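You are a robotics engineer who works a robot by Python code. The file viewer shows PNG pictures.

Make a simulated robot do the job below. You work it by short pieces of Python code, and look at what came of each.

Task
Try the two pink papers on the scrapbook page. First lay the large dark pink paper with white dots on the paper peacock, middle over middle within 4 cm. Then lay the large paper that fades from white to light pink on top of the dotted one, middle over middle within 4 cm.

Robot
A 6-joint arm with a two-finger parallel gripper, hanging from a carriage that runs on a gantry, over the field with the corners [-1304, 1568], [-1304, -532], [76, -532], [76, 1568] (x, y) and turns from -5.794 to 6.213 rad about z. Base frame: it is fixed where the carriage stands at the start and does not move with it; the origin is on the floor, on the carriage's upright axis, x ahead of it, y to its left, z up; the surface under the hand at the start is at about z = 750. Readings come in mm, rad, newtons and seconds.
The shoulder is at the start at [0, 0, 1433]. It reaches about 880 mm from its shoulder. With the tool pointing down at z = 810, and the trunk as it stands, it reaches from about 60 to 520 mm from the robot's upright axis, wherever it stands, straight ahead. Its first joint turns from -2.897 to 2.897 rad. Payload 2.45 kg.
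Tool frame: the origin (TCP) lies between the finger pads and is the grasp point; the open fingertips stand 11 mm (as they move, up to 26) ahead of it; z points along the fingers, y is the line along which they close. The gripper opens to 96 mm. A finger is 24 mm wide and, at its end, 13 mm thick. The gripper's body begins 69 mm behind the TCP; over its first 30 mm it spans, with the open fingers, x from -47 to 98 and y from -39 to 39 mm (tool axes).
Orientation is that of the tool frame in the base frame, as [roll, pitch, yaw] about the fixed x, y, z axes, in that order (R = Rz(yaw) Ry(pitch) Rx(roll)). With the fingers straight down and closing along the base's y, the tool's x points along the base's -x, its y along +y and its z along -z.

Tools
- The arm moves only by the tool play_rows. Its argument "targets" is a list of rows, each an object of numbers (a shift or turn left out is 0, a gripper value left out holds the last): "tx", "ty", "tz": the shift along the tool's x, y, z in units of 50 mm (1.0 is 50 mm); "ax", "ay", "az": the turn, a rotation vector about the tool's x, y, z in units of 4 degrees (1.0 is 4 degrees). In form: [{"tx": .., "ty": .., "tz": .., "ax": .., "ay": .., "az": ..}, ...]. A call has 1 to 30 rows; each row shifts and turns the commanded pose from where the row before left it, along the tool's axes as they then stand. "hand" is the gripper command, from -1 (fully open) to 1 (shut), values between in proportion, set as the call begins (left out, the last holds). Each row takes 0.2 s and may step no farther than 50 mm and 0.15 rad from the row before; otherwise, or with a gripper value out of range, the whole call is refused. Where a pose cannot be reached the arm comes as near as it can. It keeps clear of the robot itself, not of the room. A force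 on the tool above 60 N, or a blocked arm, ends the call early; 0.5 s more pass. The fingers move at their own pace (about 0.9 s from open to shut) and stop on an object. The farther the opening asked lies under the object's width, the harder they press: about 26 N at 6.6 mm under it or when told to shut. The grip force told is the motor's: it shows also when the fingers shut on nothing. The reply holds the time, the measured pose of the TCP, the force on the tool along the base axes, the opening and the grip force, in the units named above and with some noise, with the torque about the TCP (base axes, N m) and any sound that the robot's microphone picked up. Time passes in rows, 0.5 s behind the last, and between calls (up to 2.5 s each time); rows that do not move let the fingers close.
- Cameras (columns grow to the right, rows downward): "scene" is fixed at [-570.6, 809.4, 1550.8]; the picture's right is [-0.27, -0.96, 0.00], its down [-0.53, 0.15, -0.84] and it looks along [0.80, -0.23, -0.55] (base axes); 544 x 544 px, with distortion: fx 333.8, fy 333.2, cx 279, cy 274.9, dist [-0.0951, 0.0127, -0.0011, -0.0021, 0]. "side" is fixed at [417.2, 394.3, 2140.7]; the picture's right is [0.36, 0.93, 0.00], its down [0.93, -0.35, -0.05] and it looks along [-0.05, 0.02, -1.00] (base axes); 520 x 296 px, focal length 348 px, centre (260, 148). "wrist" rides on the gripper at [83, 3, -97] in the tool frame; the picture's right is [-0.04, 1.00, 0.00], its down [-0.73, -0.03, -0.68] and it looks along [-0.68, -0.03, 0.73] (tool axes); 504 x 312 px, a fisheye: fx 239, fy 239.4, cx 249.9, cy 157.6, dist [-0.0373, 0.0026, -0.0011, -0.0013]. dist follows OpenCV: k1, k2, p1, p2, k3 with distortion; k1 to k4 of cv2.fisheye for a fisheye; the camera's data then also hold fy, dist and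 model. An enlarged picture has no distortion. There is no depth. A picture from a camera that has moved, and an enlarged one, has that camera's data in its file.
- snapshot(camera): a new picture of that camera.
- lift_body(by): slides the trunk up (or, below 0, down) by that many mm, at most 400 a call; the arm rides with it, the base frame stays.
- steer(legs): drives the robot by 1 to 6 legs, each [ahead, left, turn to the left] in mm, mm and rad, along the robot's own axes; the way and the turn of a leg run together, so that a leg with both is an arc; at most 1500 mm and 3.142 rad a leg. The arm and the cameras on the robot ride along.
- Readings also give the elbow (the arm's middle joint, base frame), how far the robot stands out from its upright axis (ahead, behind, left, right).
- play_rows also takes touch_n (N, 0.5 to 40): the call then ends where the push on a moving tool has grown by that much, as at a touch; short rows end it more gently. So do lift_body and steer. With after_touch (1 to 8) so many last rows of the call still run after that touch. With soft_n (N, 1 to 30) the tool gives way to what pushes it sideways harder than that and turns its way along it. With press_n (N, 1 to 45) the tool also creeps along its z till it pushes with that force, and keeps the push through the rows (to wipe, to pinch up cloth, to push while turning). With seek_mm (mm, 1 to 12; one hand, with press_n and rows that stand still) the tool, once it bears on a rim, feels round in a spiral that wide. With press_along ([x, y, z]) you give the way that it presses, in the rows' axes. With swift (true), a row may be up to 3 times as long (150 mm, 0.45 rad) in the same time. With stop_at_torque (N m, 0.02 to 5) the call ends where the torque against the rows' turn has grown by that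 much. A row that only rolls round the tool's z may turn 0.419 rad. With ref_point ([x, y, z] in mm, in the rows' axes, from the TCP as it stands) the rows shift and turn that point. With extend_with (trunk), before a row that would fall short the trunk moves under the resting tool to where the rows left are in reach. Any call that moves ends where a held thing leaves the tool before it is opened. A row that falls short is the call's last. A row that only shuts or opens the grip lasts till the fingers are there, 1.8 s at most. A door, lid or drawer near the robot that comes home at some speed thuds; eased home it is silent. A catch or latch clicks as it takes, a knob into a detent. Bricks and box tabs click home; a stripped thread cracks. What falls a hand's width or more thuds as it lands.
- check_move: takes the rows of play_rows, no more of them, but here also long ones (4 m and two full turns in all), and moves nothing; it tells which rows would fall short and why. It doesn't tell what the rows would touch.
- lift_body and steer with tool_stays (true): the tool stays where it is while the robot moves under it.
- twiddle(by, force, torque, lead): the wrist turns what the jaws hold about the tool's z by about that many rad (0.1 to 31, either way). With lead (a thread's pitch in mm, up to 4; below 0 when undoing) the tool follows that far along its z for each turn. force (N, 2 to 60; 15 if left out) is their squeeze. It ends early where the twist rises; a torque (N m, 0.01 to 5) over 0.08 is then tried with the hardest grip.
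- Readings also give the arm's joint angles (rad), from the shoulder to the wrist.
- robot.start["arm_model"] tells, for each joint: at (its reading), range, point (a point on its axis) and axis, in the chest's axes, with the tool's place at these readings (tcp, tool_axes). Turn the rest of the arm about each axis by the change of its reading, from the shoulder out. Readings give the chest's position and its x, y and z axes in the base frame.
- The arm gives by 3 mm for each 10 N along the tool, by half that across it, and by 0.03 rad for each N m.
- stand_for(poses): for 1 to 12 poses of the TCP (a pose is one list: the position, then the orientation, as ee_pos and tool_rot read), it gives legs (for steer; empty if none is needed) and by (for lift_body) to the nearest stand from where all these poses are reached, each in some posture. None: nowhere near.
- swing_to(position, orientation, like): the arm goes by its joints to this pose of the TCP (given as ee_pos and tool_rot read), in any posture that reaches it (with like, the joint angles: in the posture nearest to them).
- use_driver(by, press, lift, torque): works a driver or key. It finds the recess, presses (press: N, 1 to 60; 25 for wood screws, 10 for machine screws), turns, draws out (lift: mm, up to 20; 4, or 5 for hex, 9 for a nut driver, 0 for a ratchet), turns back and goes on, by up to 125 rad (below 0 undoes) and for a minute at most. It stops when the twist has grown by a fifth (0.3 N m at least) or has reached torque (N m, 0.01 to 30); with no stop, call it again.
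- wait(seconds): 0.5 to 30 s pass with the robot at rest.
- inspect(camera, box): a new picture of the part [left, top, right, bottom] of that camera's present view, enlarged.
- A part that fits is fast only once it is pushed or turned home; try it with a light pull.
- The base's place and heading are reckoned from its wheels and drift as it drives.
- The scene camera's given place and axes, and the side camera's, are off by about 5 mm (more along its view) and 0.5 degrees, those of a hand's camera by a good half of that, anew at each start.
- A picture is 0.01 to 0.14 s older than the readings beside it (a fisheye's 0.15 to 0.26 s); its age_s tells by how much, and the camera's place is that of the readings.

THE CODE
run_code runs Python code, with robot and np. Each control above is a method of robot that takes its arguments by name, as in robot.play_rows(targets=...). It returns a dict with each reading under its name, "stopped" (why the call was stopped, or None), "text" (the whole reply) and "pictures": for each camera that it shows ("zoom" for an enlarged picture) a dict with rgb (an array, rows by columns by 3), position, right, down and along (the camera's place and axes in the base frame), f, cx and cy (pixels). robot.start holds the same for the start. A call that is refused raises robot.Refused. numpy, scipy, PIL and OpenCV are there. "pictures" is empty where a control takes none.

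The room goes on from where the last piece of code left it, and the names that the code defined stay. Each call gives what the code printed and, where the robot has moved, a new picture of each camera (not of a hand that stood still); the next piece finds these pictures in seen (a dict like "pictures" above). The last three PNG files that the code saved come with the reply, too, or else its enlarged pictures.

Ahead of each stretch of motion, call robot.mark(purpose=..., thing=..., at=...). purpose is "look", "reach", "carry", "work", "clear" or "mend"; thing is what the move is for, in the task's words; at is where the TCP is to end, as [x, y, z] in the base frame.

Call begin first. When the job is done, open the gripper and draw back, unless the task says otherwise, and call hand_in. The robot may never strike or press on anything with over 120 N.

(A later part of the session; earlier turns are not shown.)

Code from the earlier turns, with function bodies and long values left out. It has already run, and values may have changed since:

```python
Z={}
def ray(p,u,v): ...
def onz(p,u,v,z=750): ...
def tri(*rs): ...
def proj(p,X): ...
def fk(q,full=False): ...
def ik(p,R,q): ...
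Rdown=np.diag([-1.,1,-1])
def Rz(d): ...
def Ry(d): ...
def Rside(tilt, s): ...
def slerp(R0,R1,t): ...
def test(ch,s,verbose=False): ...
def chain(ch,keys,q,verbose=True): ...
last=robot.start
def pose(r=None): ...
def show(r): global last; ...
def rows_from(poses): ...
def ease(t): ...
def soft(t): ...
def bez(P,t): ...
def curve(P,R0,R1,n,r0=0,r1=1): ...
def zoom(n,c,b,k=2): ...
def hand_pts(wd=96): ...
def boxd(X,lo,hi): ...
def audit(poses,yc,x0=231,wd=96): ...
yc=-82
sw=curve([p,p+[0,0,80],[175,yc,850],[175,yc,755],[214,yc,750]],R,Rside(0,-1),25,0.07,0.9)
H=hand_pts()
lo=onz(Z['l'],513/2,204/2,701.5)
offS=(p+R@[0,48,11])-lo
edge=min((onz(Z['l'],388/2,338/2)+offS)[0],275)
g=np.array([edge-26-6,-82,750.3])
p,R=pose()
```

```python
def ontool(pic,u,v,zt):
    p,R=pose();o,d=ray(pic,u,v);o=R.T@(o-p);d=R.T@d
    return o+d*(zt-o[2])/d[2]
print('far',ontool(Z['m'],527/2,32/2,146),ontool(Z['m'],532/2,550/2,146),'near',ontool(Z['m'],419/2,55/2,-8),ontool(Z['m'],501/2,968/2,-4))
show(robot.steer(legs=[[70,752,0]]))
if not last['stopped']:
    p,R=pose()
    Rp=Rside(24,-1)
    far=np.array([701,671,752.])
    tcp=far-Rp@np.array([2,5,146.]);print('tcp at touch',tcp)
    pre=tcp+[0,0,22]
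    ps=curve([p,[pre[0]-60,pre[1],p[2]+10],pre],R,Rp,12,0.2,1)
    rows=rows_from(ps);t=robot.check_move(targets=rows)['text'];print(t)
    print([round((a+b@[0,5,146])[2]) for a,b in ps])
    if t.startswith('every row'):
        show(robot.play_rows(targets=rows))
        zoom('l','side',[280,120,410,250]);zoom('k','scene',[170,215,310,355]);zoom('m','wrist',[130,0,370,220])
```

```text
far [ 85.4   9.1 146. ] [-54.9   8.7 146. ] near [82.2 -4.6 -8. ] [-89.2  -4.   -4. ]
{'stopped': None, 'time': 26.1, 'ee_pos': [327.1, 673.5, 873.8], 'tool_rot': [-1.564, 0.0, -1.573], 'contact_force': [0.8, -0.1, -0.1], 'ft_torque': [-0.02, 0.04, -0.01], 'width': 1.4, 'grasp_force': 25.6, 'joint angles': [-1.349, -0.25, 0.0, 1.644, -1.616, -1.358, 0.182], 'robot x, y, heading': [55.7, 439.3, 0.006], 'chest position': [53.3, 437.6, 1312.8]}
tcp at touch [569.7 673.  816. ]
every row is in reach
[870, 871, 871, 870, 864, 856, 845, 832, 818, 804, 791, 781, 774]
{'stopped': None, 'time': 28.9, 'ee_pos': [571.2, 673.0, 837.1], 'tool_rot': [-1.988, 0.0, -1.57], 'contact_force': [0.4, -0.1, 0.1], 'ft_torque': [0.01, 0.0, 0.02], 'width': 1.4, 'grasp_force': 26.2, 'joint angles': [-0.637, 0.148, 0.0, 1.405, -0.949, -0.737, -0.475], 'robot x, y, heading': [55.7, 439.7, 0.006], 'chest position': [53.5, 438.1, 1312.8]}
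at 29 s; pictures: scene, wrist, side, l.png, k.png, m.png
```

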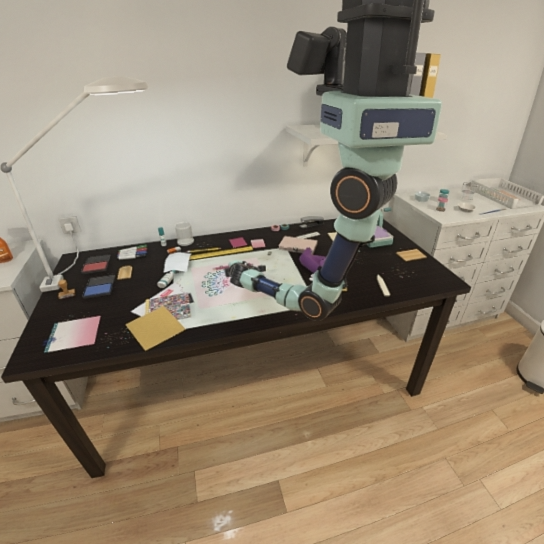

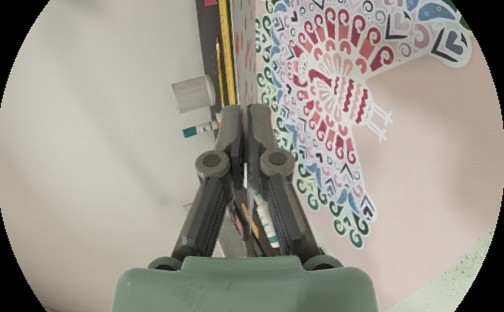

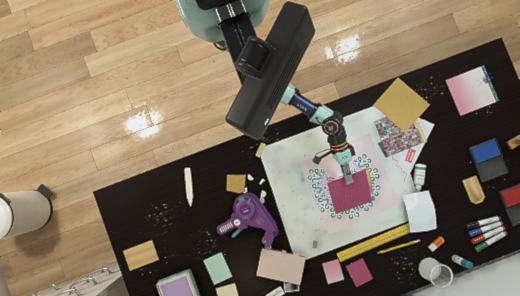

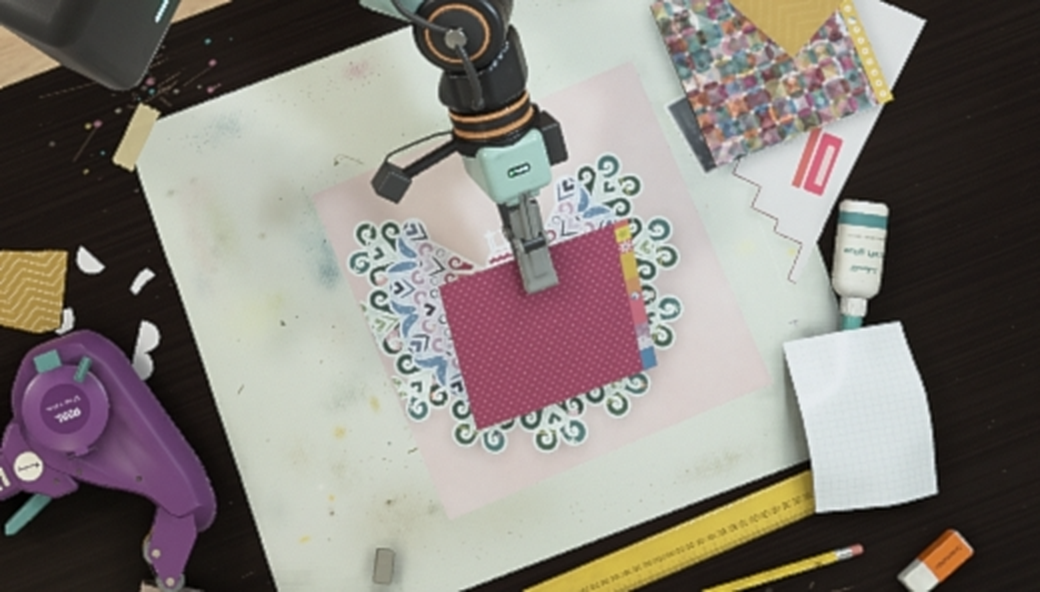

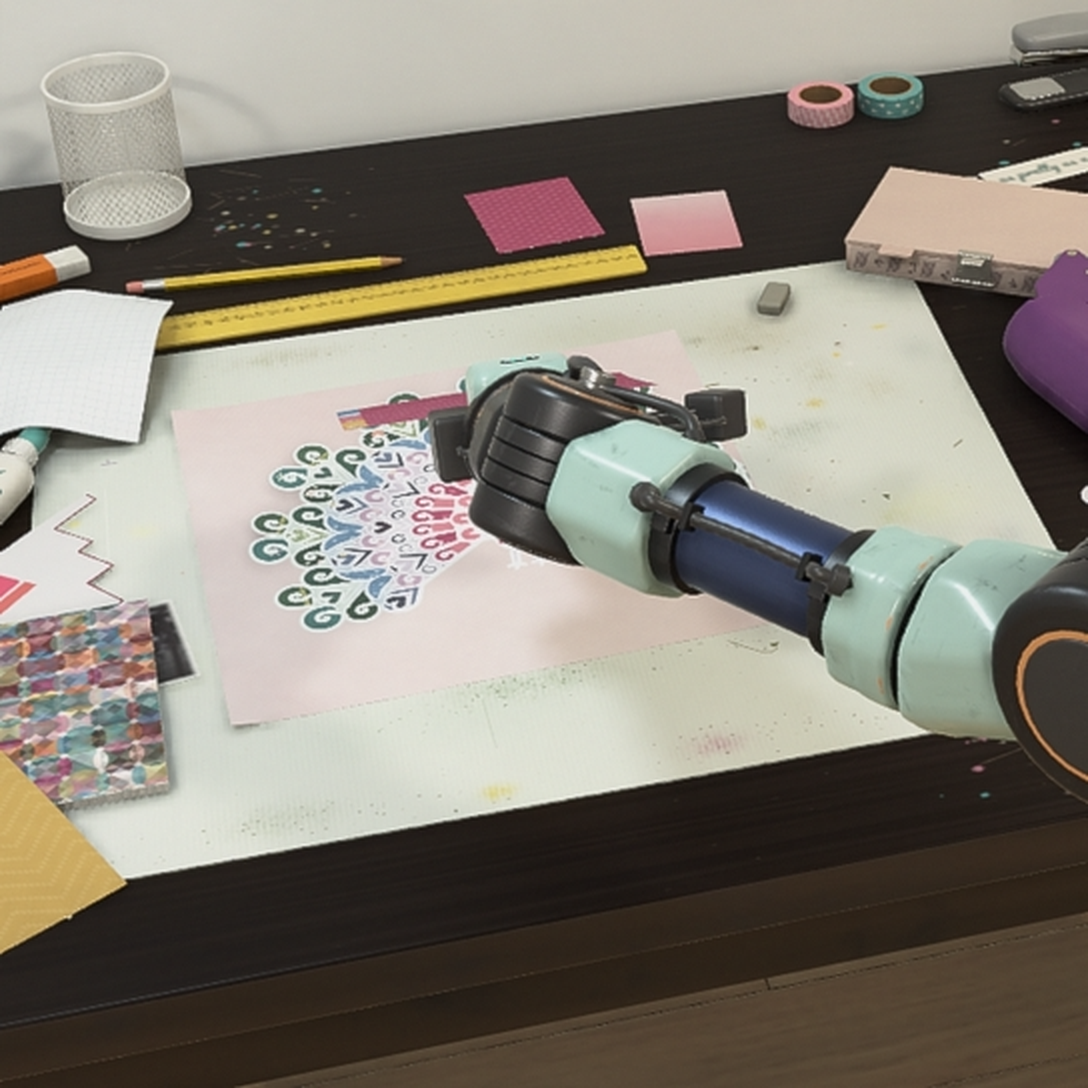

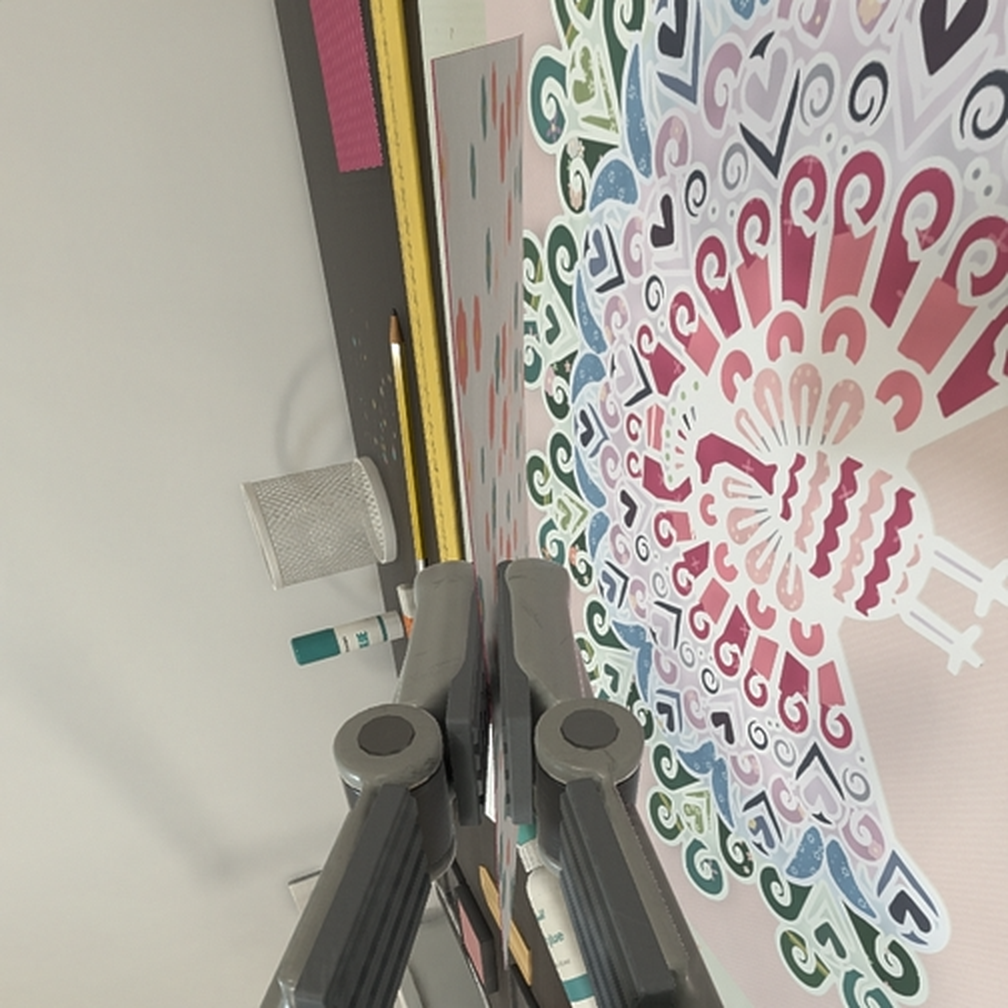

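```python
p,R=pose()
print('far corners side',onz(Z['l'],239,215,772),onz(Z['l'],328.5,183.5,772))
print('near corners side',onz(Z['l'],220,143,841),onz(Z['l'],314,110,841))
print('neck base side',onz(Z['h'],512/2,294/2,752),'wrist',onz(Z['m'],775/2,475/2,752),tri(ray(Z['h'],256,147),ray(Z['m'],775/2,475/2)))
print('far',ontool(Z['m'],523/2,35/2,146),ontool(Z['m'],527/2,550/2,146),'near',ontool(Z['m'],431/2,59/2,-8),ontool(Z['m'],505/2,968/2,-4))
def release_path(far,R0,p0,wd=30,tilt1=46):
    # keep the sheet's near edge at its place on the lower pad while lowering and pitching, then slip out backwards
    c=np.array([0,wd/2,-6.]);y=p0[1]
    e0=p0+R0@c
    R1=Rside(tilt1,-1)
    low=min((R1@(h-c))[2] for h in hand_pts(wd))
    z1=758-low
    ex=lambda z:far[0]-np.sqrt(152**2-(z-far[2])**2)
    ps=[]
    for t in np.linspace(0,1,8):
        s=soft(t);z=e0[2]+(z1-e0[2])*s
        e=np.array([e0[0]+ex(z)-ex(e0[2]),e0[1],z]);Rt=slerp(R0,R1,s)
        ps.append((e-Rt@c,Rt))
    p1=ps[-1][0]
    out=curve([p1,p1+[-55,0,0],p1+[-75,0,0],p1+[-95,0,35]],R1,R1,10)
    return ps,out
tcp=np.array([570,672,819.])
ps,out=release_path(np.array([701,671,752.]),Rside(24,-1),tcp)
audit(ps+out,671,wd=30)
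```

```text
far corners side [699.4 602.8 772. ] [704.1 765.8 772. ]
near corners side [565.7 605.9 841. ] [570.3 769.3 841. ]
neck base side [606.3 678.8 752. ] wrist [607.8 666.9 752. ] (array([608.9, 674.1, 749.4]), [5.7, 5.7])
far [ 84.8   6.7 146. ] [-55.1   5.  146. ] near [81.9 -4.6 -8. ] [-89.7  -4.6  -4. ]
0 [570. 672. 819.] paper 99 table 33 margin 1.23 dq 0.07 
1 [569.8 672.  817. ] paper 102 table 31 margin 1.22 dq 0.06 
2 [569.4 672.  813.8] paper 107 table 27 margin 1.21 dq 0.10 
3 [568.9 672.  809.7] paper 112 table 22 margin 1.19 dq 0.10 
4 [568.4 672.  805.3] paper 115 table 18 margin 1.15 dq 0.10 
5 [568.  672.  801.1] paper 118 table 13 margin 1.09 dq 0.08 
6 [567.7 672.  797.7] paper 121 table 10 margin 1.05 dq 0.06 
7 [567.5 672.  795.6] paper 123 table 8 margin 1.02 dq 0.03 
8 [567.5 672.  795.6] paper 123 table 8 margin 1.02 dq 0.00 
9 [559.  672.  795.6] paper 117 table 8 margin 1.01 dq 0.03 
10 [546.7 672.  795.7] paper 108 table 8 margin 0.99 dq 0.04 
11 [532.8 672.  796.1] paper 98 table 9 margin 0.97 dq 0.05 
12 [519.2 672.  797.4] paper 90 table 10 margin 0.95 dq 0.05 
13 [506.9 672.  800. ] paper 85 table 12 margin 0.93 dq 0.04 
14 [496.4 672.  804.4] paper 78 table 17 margin 0.90 dq 0.04 
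15 [487.7 672.  810.7] paper 76 table 23 margin 0.87 dq 0.04 
16 [480.8 672.  818.1] paper 76 table 30 margin 0.84 dq 0.04 
17 [475.7 672.  825.3] paper 77 table 38 margin 0.82 dq 0.04 
18 [472.5 672.  830.6] paper 79 table 43 margin 0.80 dq 0.02
at 29 s; pictures: none, as the robot has not moved
```

```python
p,R=pose()
tcp=np.array([571,673,820.])
robot.mark(purpose='carry',thing='large dark pink paper with white dots',at=[568,673,796])
show(robot.play_rows(targets=rows_from(curve([p,tcp],R,Rside(24,-1),4))))
ps,out=release_path(np.array([702,671,752.]),Rside(24,-1),tcp)
r=show(robot.play_rows(targets=[{}]+rows_from(ps),hand=0.375))
zoom('l','side',[280,120,410,250]);zoom('m','wrist',[130,0,370,220])
```

```text
{'stopped': None, 'time': 30.2, 'ee_pos': [569.3, 674.2, 819.6], 'tool_rot': [-1.988, 0.001, -1.57], 'contact_force': [-0.6, 0.2, -0.9], 'ft_torque': [0.0, -0.01, -0.04], 'width': 1.4, 'grasp_force': 26.1, 'joint angles': [-0.641, 0.155, 0.0, 1.34, -1.007, -0.705, -0.4], 'robot x, y, heading': [55.7, 439.7, 0.006], 'chest position': [53.4, 438.0, 1312.8]}
{'stopped': None, 'time': 32.7, 'ee_pos': [566.3, 672.3, 795.6], 'tool_rot': [-2.373, 0.001, -1.571], 'contact_force': [-1.0, 0.2, 0.5], 'ft_torque': [0.06, -0.02, 0.0], 'width': 29.6, 'grasp_force': 0.1, 'joint angles': [-0.574, 0.251, 0.0, 1.361, -0.471, -0.984, -0.859], 'robot x, y, heading': [55.7, 439.7, 0.006], 'chest position': [53.5, 438.0, 1312.8]}
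at 33 s; pictures: scene, wrist, side, l.png, m.png
```

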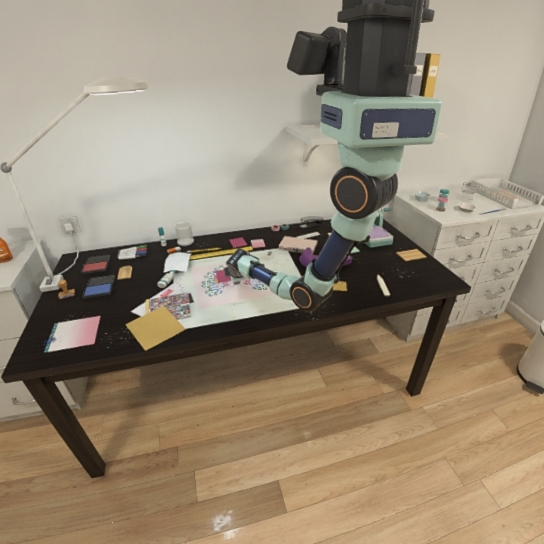

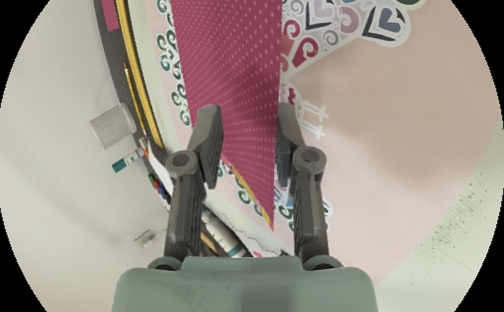

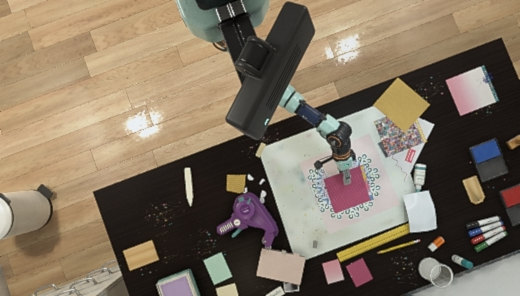

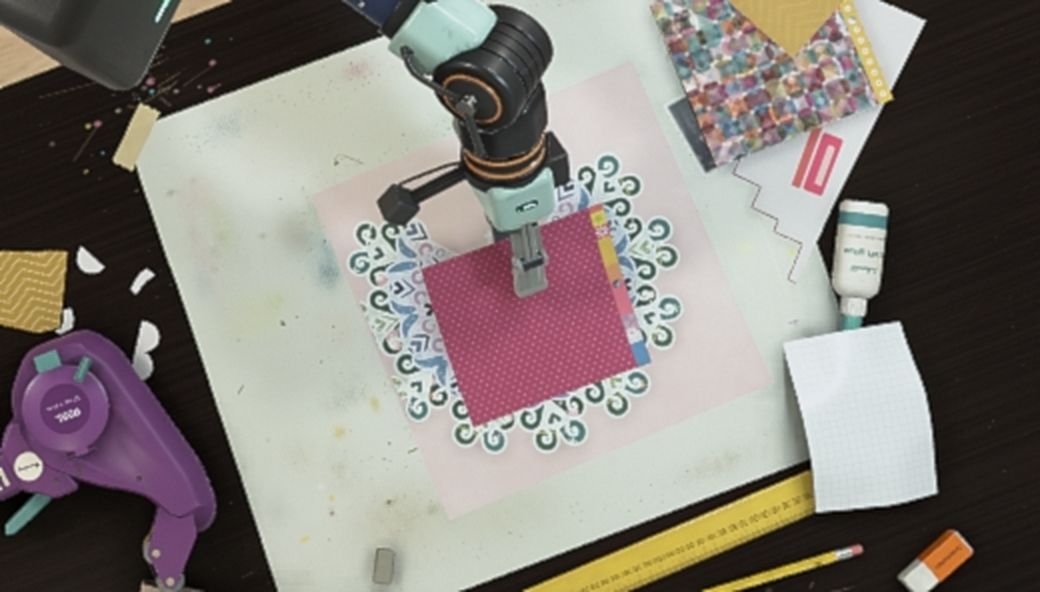

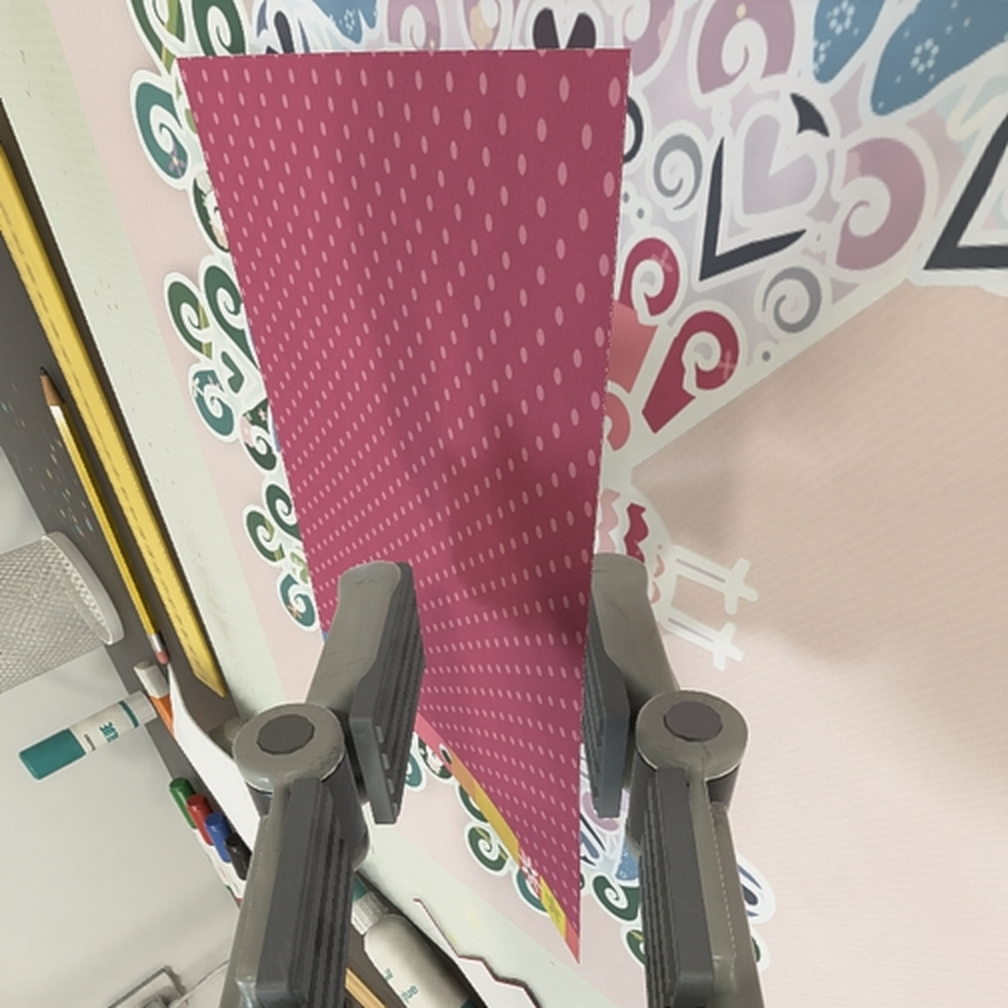

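```python
p,R=pose()
end=np.array([510,672,848.])
ps=curve([p,p+[-45,0,0],p+[-62,0,0],p+[-62,0,25],end+[0,0,-5],end],R,Rdown,26,0.27,1)
audit(ps,-82,wd=30)
rows=rows_from(ps)
print(max(np.linalg.norm([r['ax'],r['ay'],r['az']]) for r in rows)*np.radians(4))
print([np.round(a+b@[0,15,26])[[0,2]].tolist() for a,b in ps[:12]])
print(robot.check_move(targets=rows)['text'])
o,d=ray(robot.start['pictures']['scene'],147,87);print([o+d*(x-o[0])/d[0] for x in (200,400,600,800)])
```

```text
0 [566.3 672.3 795.6] paper 586 table 8 margin 1.02 dq 0.00 
1 [562.7 672.3 795.6] paper 585 table 8 margin 1.02 dq 0.01 
2 [558.2 672.3 795.6] paper 584 table 8 margin 1.01 dq 0.02 
3 [553.  672.3 795.7] paper 583 table 8 margin 1.00 dq 0.02 
4 [547.3 672.3 795.8] paper 582 table 8 margin 0.99 dq 0.02 
5 [541.5 672.3 796.1] paper 581 table 8 margin 0.98 dq 0.02 
6 [535.8 672.3 796.6] paper 581 table 9 margin 0.98 dq 0.02 
7 [530.4 672.3 797.4] paper 580 table 10 margin 0.97 dq 0.02 
8 [525.4 672.3 798.7] paper 581 table 11 margin 0.93 dq 0.04 
9 [520.9 672.3 800.4] paper 583 table 13 margin 0.89 dq 0.05 
10 [517.2 672.3 802.7] paper 586 table 15 margin 0.83 dq 0.06 
11 [514.1 672.3 805.5] paper 589 table 17 margin 0.77 dq 0.07 
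12 [511.7 672.3 808.7] paper 591 table 21 margin 0.71 dq 0.07 
13 [510.  672.2 812.5] paper 594 table 25 margin 0.64 dq 0.08 
14 [508.8 672.2 816.5] paper 598 table 29 margin 0.57 dq 0.08 
15 [508.1 672.2 820.7] paper 603 table 34 margin 0.51 dq 0.08 
16 [507.9 672.2 825. ] paper 609 table 39 margin 0.45 dq 0.08 
17 [507.9 672.1 829.1] paper 615 table 44 margin 0.39 dq 0.09 
18 [508.2 672.1 833. ] paper 623 table 49 margin 0.34 dq 0.09 
19 [508.5 672.1 836.5] paper 630 table 54 margin 0.30 dq 0.09 
20 [508.9 672.1 839.6] paper 638 table 58 margin 0.26 dq 0.08 
21 [509.3 672.  842.1] paper 645 table 62 margin 0.24 dq 0.08 
22 [509.6 672.  844.2] paper 649 table 65 margin 0.21 dq 0.07 
23 [509.8 672.  845.7] paper 648 table 68 margin 0.20 dq 0.07 
24 [509.9 672.  846.8] paper 648 table 70 margin 0.18 dq 0.06 
25 [510.  672.  847.5] paper 648 table 72 margin 0.18 dq 0.04 
26 [510. 672. 848.] paper 649 table 73 margin 0.17 dq 0.03 
0.11938433002535179
[[574.0, 766.0], [570.0, 766.0], [565.0, 766.0], [560.0, 767.0], [555.0, 767.0], [549.0, 767.0], [543.0, 767.0], [538.0, 768.0], [532.0, 769.0], [527.0, 771.0], [523.0, 773.0], [519.0, 776.0]]
every row is in reach
[array([ 200. ,  859.4, 1514.2]), array([ 400. ,  872.4, 1504.7]), array([ 600. ,  885.4, 1495.2]), array([ 800. ,  898.4, 1485.7])]
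at 33 s; pictures: scene, wrist, side
```

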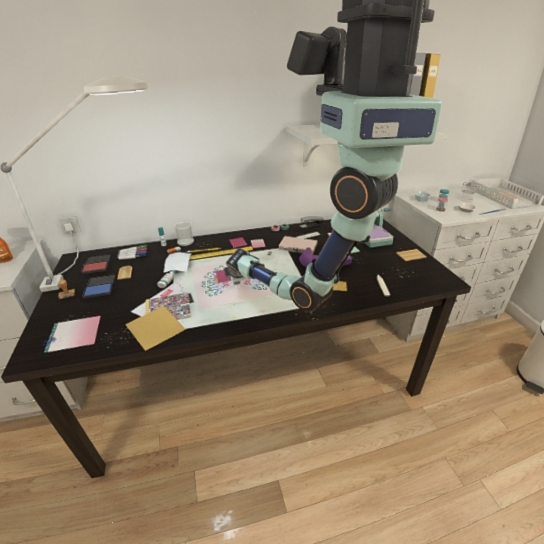

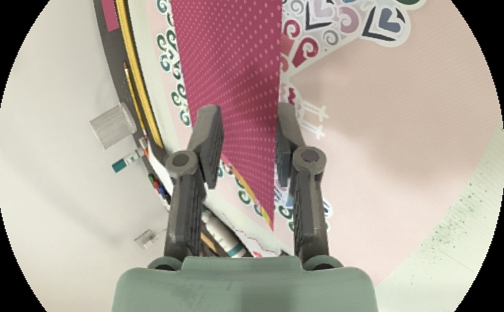

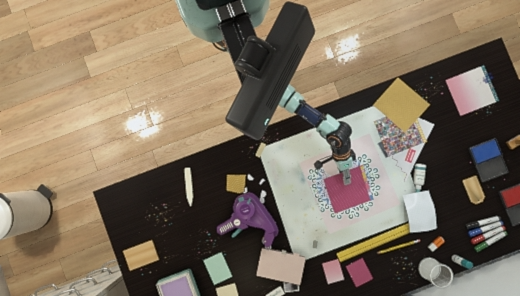

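```python
robot.mark(purpose='clear',thing='large dark pink paper with white dots',at=end.tolist())
r=show(robot.play_rows(targets=rows_from(curve([p,p+[-30,0,0],p+[-48,0,3]],R,R,6))))
zoom('l','side',[280,120,410,250]);zoom('m','wrist',[100,0,340,220])
```

```text
{'stopped': None, 'time': 34.4, 'ee_pos': [518.3, 672.3, 799.3], 'tool_rot': [-2.373, 0.002, -1.571], 'contact_force': [0.4, -0.5, -0.5], 'ft_torque': [-0.01, -0.01, 0.01], 'width': 29.6, 'grasp_force': 0.1, 'joint angles': [-0.642, 0.133, 0.0, 1.531, -0.497, -1.059, -0.815], 'robot x, y, heading': [55.7, 439.7, 0.006], 'chest position': [53.3, 438.0, 1312.8]}
at 34 s; pictures: scene, wrist, side, l.png, m.png
```

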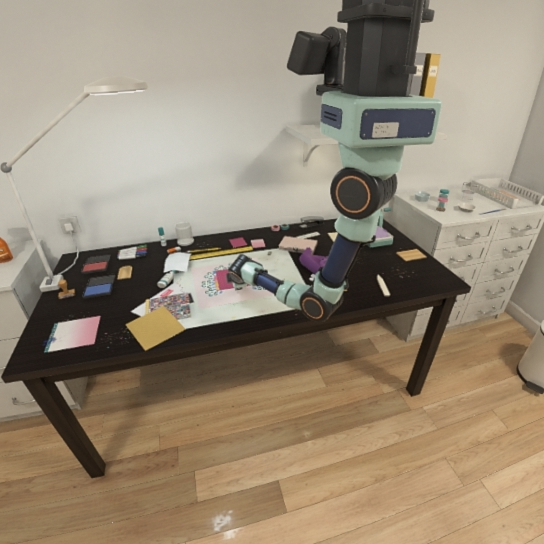

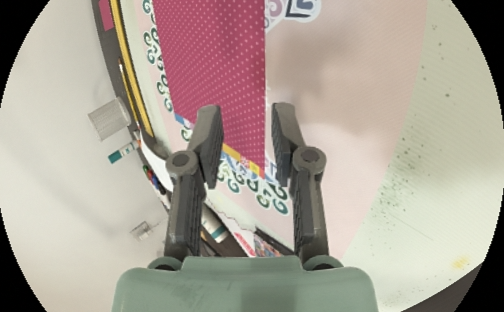

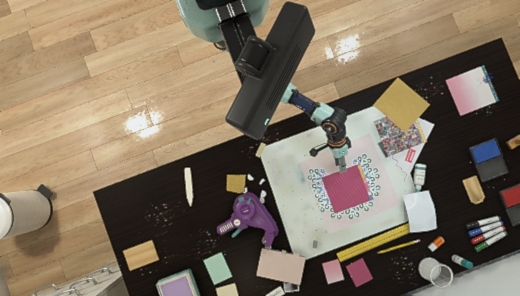

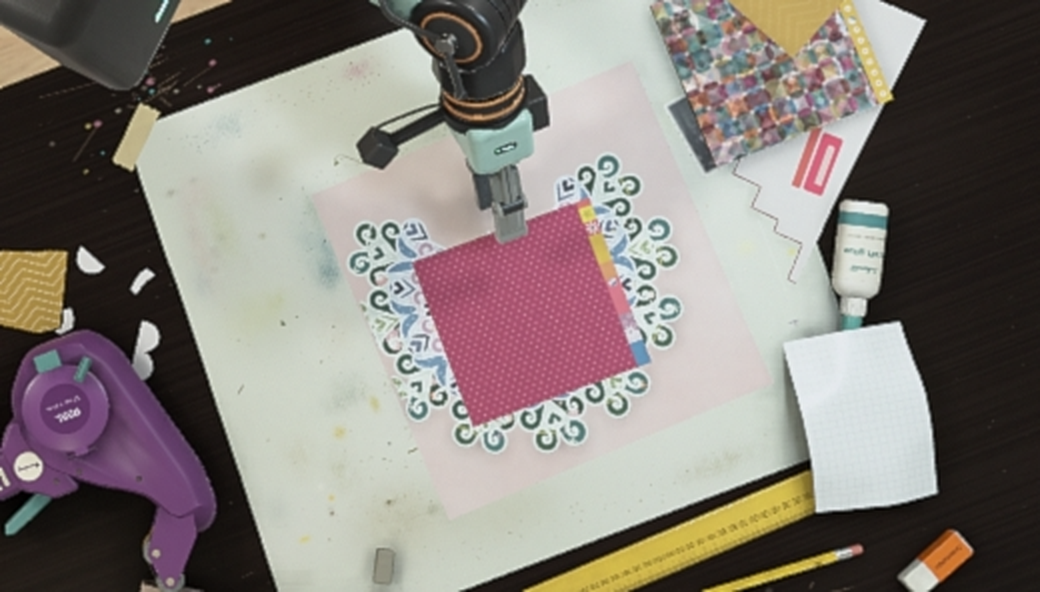

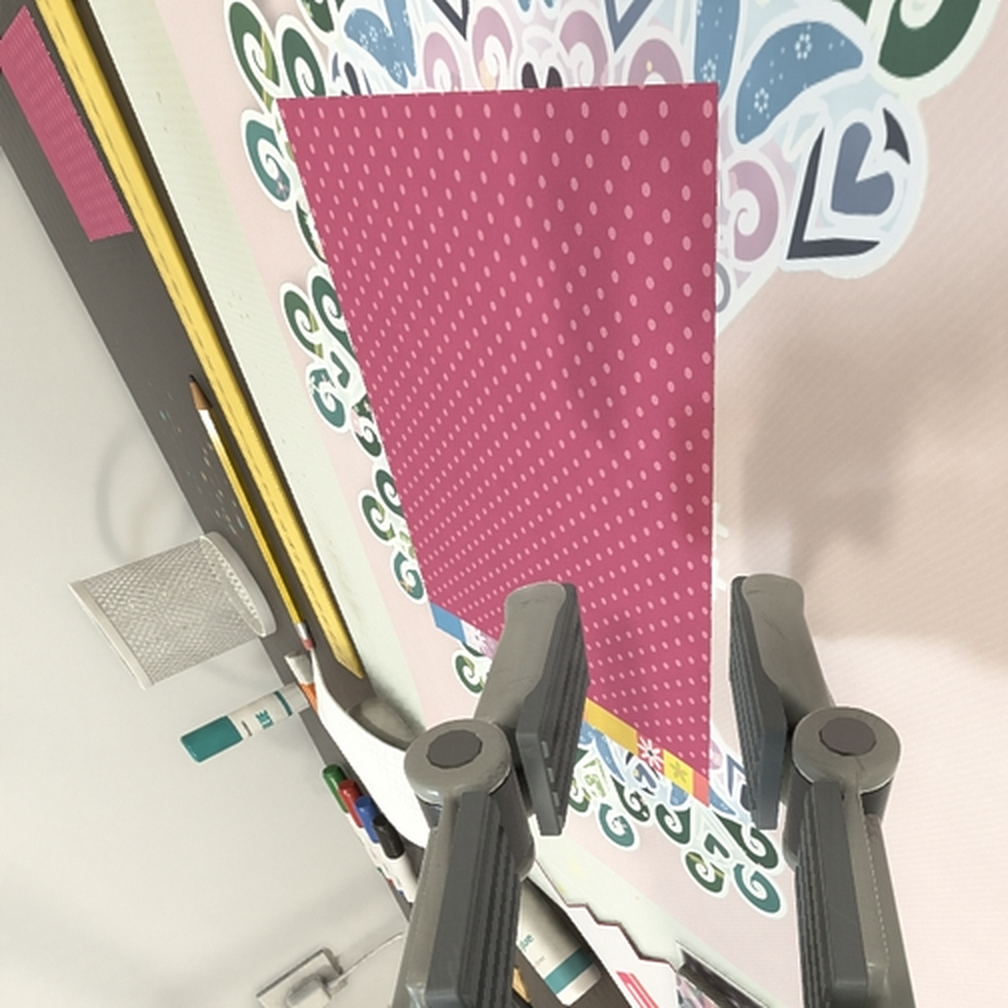

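```python
DA=np.array([onz(Z['l'],u/2,v/2,752) for u,v in [(413,262),(591,198),(651,362),(473,427)]]);print(DA,DA.mean(0))
p,R=pose()
robot.mark(purpose='reach',thing='large paper that fades from white to light pink',at=[448,1287,761])
end=np.array([515,672,840.])
rows=rows_from(curve([p,p+[-3,0,30],end],R,Rdown,17))
t=robot.check_move(targets=rows)['text'];print(t,max(np.linalg.norm([r['ax'],r['ay'],r['az']]) for r in rows)*np.radians(4))
H=hand_pts(96);ps=curve([p,p+[-3,0,30],end],R,Rdown,17)
print([round((a+H@b.T)[:,2].min()) for a,b in ps])
```

```text
[[548.1 606.  752. ]
 [551.4 771.8 752. ]
 [702.5 768.  752. ]
 [699.6 602.7 752. ]] [625.4 687.1 752. ]
every row is in reach 0.1332395226053063
[749, 751, 754, 758, 762, 768, 774, 780, 786, 793, 800, 806, 812, 817, 821, 825, 827, 829]
at 34 s; pictures: scene, wrist, side
```

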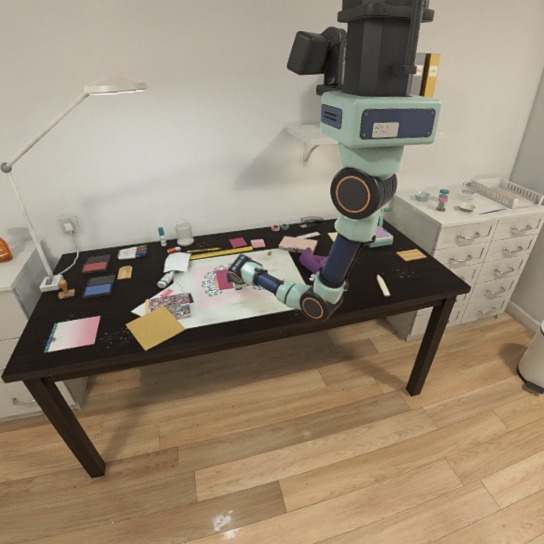

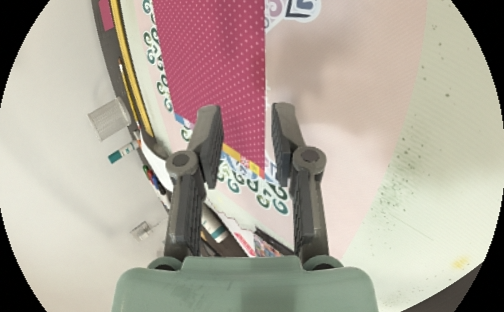

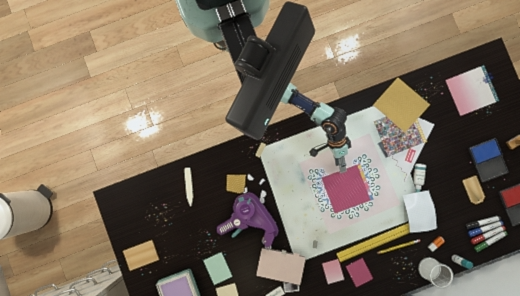

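```python
r=show(robot.play_rows(targets=rows))
if not r['stopped']:
    r=show(robot.steer(legs=[[-66,614,0]]))
zoom('l','side',[415,40,520,140])
```

```text
{'stopped': None, 'time': 38.1, 'ee_pos': [515.7, 671.3, 838.3], 'tool_rot': [-3.139, -0.003, 3.137], 'contact_force': [0.2, -1.5, 0.1], 'ft_torque': [-0.01, -0.03, 0.03], 'width': 29.6, 'grasp_force': 0.0, 'joint angles': [-0.466, 0.541, 0.0, 1.257, 0.0, -1.803, 0.473], 'robot x, y, heading': [55.7, 439.7, 0.006], 'chest position': [53.3, 438.0, 1312.8]}
{'stopped': None, 'time': 41.7, 'ee_pos': [452.3, 1283.0, 839.7], 'tool_rot': [-3.141, -0.002, 3.135], 'contact_force': [-0.4, -0.3, -0.5], 'ft_torque': [0.0, 0.01, 0.02], 'width': 29.6, 'grasp_force': 0.0, 'joint angles': [-0.466, 0.543, 0.0, 1.253, 0.0, -1.801, 0.473], 'robot x, y, heading': [-12.9, 1047.7, 0.001], 'chest position': [-11.1, 1051.4, 1313.5]}
at 42 s; pictures: scene, wrist, side, l.png
```

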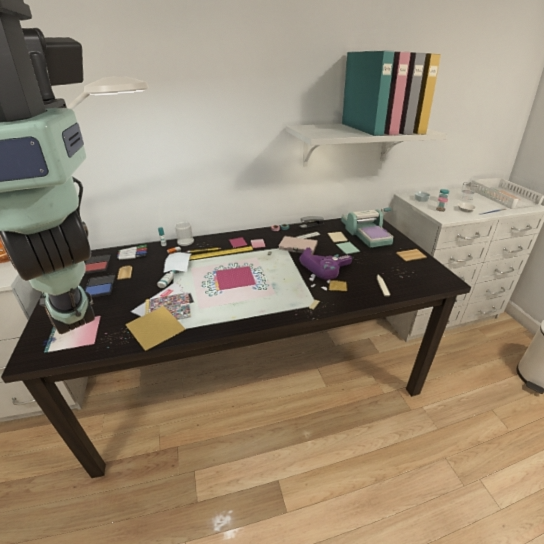

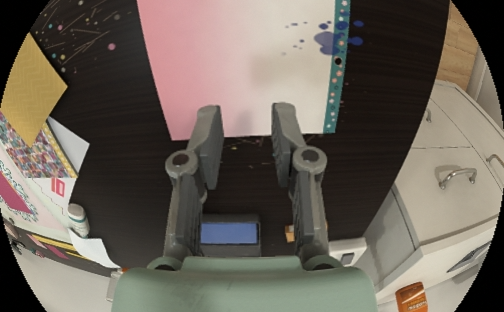

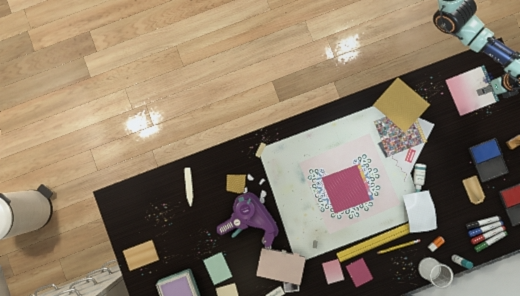

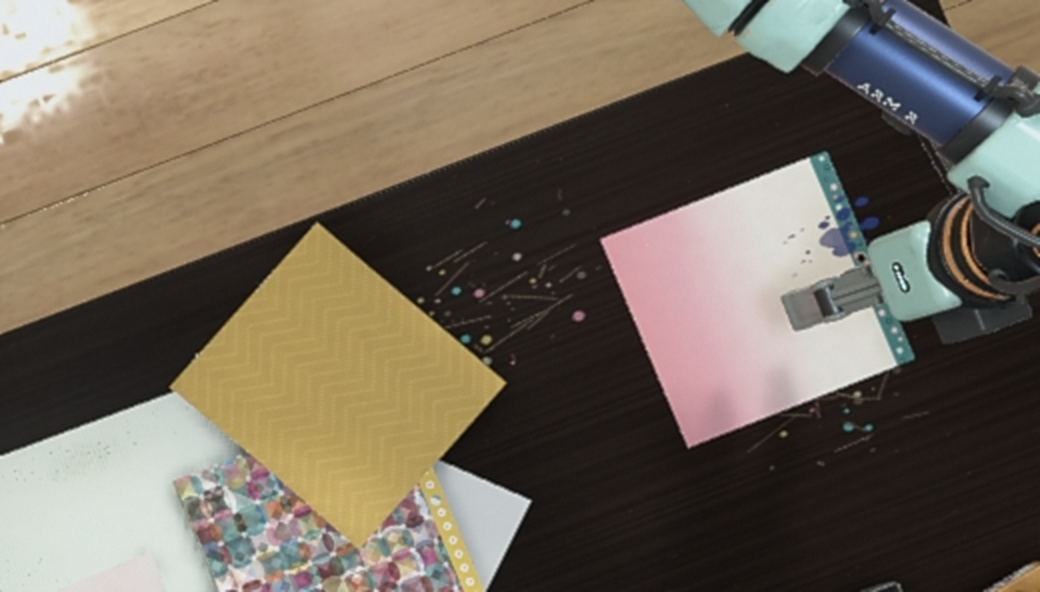

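```python
w=seen['wrist'];p,R=pose()
C=np.array([onz(w,*s,752.5) for s in [(171,140),(335,133),(137,1),(350,1)]]);print(C)
cB=np.array([C[:2,0].mean()-76.5,C[:,1].mean()-1.5,750]);print(cB)
pB=cB+[11,0,0]
assert np.linalg.norm(cB[:2]-[438,1287])<15
robot.mark(purpose='reach',thing='large paper that fades from white to light pink',at=[float(pB[0]),float(pB[1]),761])
show(robot.play_rows(targets=rows_from(curve([p,pB+[0,0,50],pB+[0,0,19]],R,Rdown,6)),hand=-1))
r=show(robot.play_rows(targets=[{'tz':0.03}]*9,touch_n=3.5))
```

```text
[[ 510.2 1199.1  752.5]
 [ 508.8 1366.4  752.5]
 [ 367.9 1198.2  752.5]
 [ 378.2 1364.1  752.5]]
[ 433.  1280.5  750. ]
{'stopped': None, 'time': 43.5, 'ee_pos': [441.9, 1279.9, 769.5], 'tool_rot': [-3.14, -0.004, -3.141], 'contact_force': [-0.2, -0.4, -0.6], 'ft_torque': [0.01, 0.02, 0.01], 'width': 95.8, 'grasp_force': 0.2, 'joint angles': [-0.471, 0.513, 0.0, 1.072, 0.0, -1.59, 0.468], 'robot x, y, heading': [-13.0, 1048.1, 0.001], 'chest position': [-11.2, 1051.7, 1313.5]}
{'stopped': "stopped in row 7: the force on the tool changed by as much as was asked; the commanded pose now lies on the row's line, as far along as the tool got", 'time': 45.3, 'ee_pos': [443.9, 1279.7, 761.5], 'tool_rot': [-3.14, -0.004, -3.139], 'contact_force': [-0.1, 0.3, 0.2], 'ft_torque': [0.05, 0.0, -0.02], 'width': 95.8, 'grasp_force': 0.4, 'joint angles': [-0.469, 0.52, 0.0, 1.038, 0.002, -1.564, 0.464], 'robot x, y, heading': [-13.0, 1048.1, 0.001], 'chest position': [-11.2, 1051.7, 1313.5]}
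at 45 s; pictures: scene, wrist, side
```

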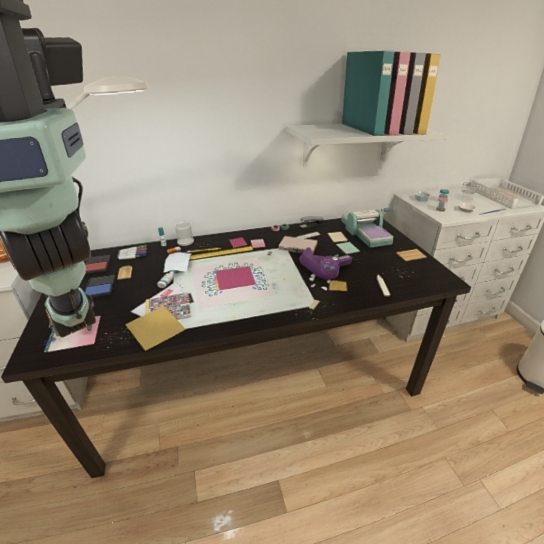

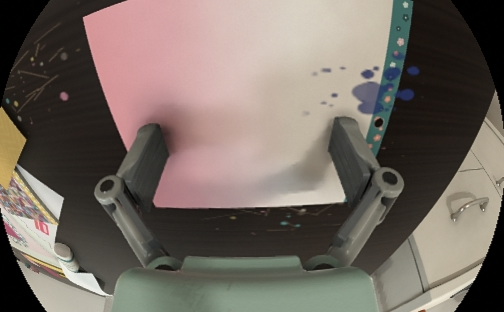

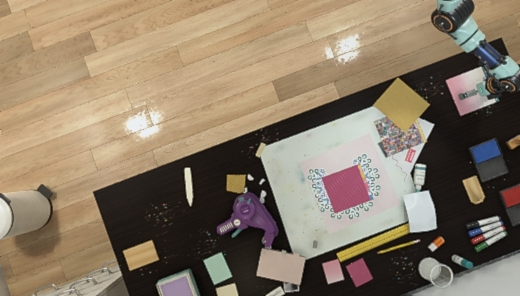

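```python
p,R=pose()
goal=np.array([p[0]-125,p[1],p[2]])
robot.mark(purpose='work',thing='large paper that fades from white to light pink',at=goal.tolist())
r=show(robot.play_rows(targets=[{}]*3+rows_from(curve([p,goal],Rdown,Rdown,14)),press_n=6))
zoom('l','side',[410,25,520,125])
```

```text
{'stopped': None, 'time': 49.1, 'ee_pos': [318.8, 1280.0, 761.9], 'tool_rot': [-3.141, 0.001, 3.141], 'contact_force': [2.2, -0.6, 5.9], 'ft_torque': [-0.04, -0.02, 0.07], 'width': 95.9, 'grasp_force': 1.2, 'joint angles': [-0.609, 0.171, 0.0, 1.56, 0.0, -1.731, 0.606], 'robot x, y, heading': [-13.0, 1048.1, 0.001], 'chest position': [-10.8, 1051.8, 1313.5]}
at 49 s; pictures: scene, wrist, side, l.png
```

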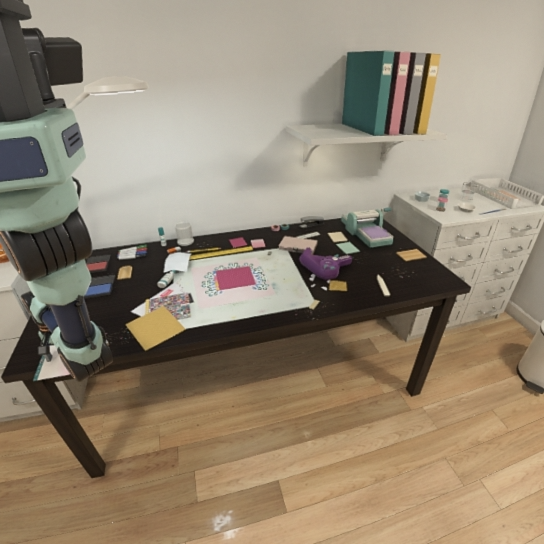

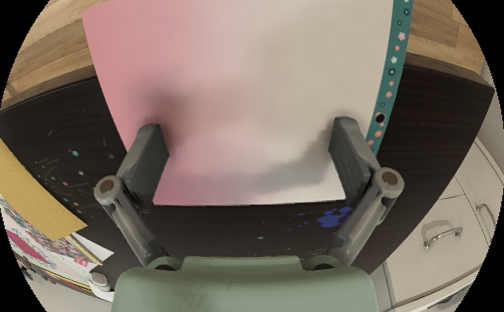

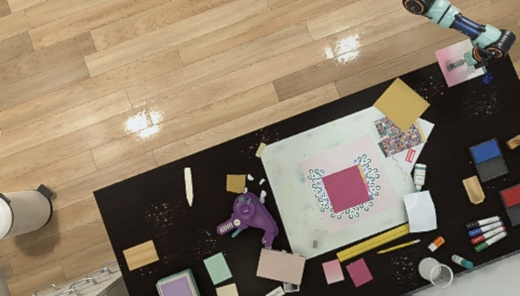

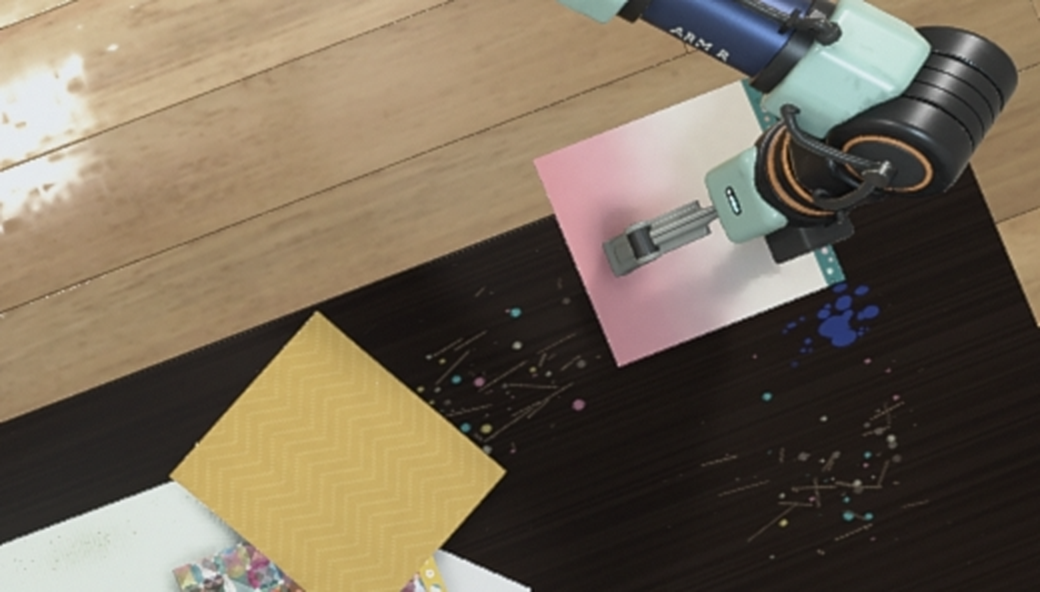

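```python
w=seen['wrist'];p,R=pose()
for s in [(81,14),(412,1),(153,204),(345,200),(97,75),(404,63),(494,97)]:
    X=onz(w,*s,752.5);print(s,X,R.T@(X-p))
print([onz(Z['l'],u/2,v/2) for u,v in [(533,159),(556,214),(619,367)]])
yc=float(p[1]+2.5)
sw=curve([p,p+[0,0,80],[173,yc,850],[173,yc,755],[212,yc,750]],R,Rside(0,-1),25,0.07,0.9)
H=hand_pts()
print([round(boxd(a+H@b.T,[229,yc-85,748],[385,yc+85,750])) for a,b in sw])
rows=rows_from(sw);t=robot.check_move(targets=rows)['text'];print(t)
if t.startswith('every row'):
    robot.mark(purpose='reach',thing='large paper that fades from white to light pink',at=[240,yc,750])
    r=show(robot.play_rows(targets=rows))
    zoom('l','side',[410,5,520,105]);zoom('m','wrist',[150,60,350,250])
```

```text
(81, 14) [ 234.1 1200.2  752.5] [ 84.7 -79.8   9.4]
(412, 1) [ 234.8 1364.2  752.5] [84.  84.2  9.3]
(153, 204) [ 383.6 1200.4  752.5] [-64.8 -79.6   9.5]
(345, 200) [ 384.2 1354.6  752.5] [-65.3  74.6   9.4]
(97, 75) [ 271.1 1200.4  752.5] [ 47.6 -79.6   9.4]
(404, 63) [ 270.5 1365.6  752.5] [48.4 85.5  9.3]
(494, 97) [ 278.  1476.9  752.5] [ 40.9 196.9   9.2]
[array([ 237.8, 1218.7,  750. ]), array([ 278.7, 1219. ,  750. ]), array([ 391.8, 1219. ,  750. ])]
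[1, 6, 12, 18, 23, 28, 31, 32, 32, 30, 26, 25, 23, 22, 25, 28, 31, 34, 38, 40, 43, 44, 45, 46, 46, 46]
every row is in reach
{'stopped': None, 'time': 54.6, 'ee_pos': [212.3, 1282.3, 747.8], 'tool_rot': [-1.575, -0.003, -1.573], 'contact_force': [0.2, 0.4, 0.6], 'ft_torque': [0.0, 0.02, 0.0], 'width': 95.6, 'grasp_force': 0.1, 'joint angles': [-1.567, -0.079, 0.0, 1.016, -1.571, -1.566, 0.632], 'robot x, y, heading': [-13.0, 1048.1, 0.001], 'chest position': [-11.1, 1051.7, 1313.5]}
at 55 s; pictures: scene, wrist, side, l.png, m.png
```

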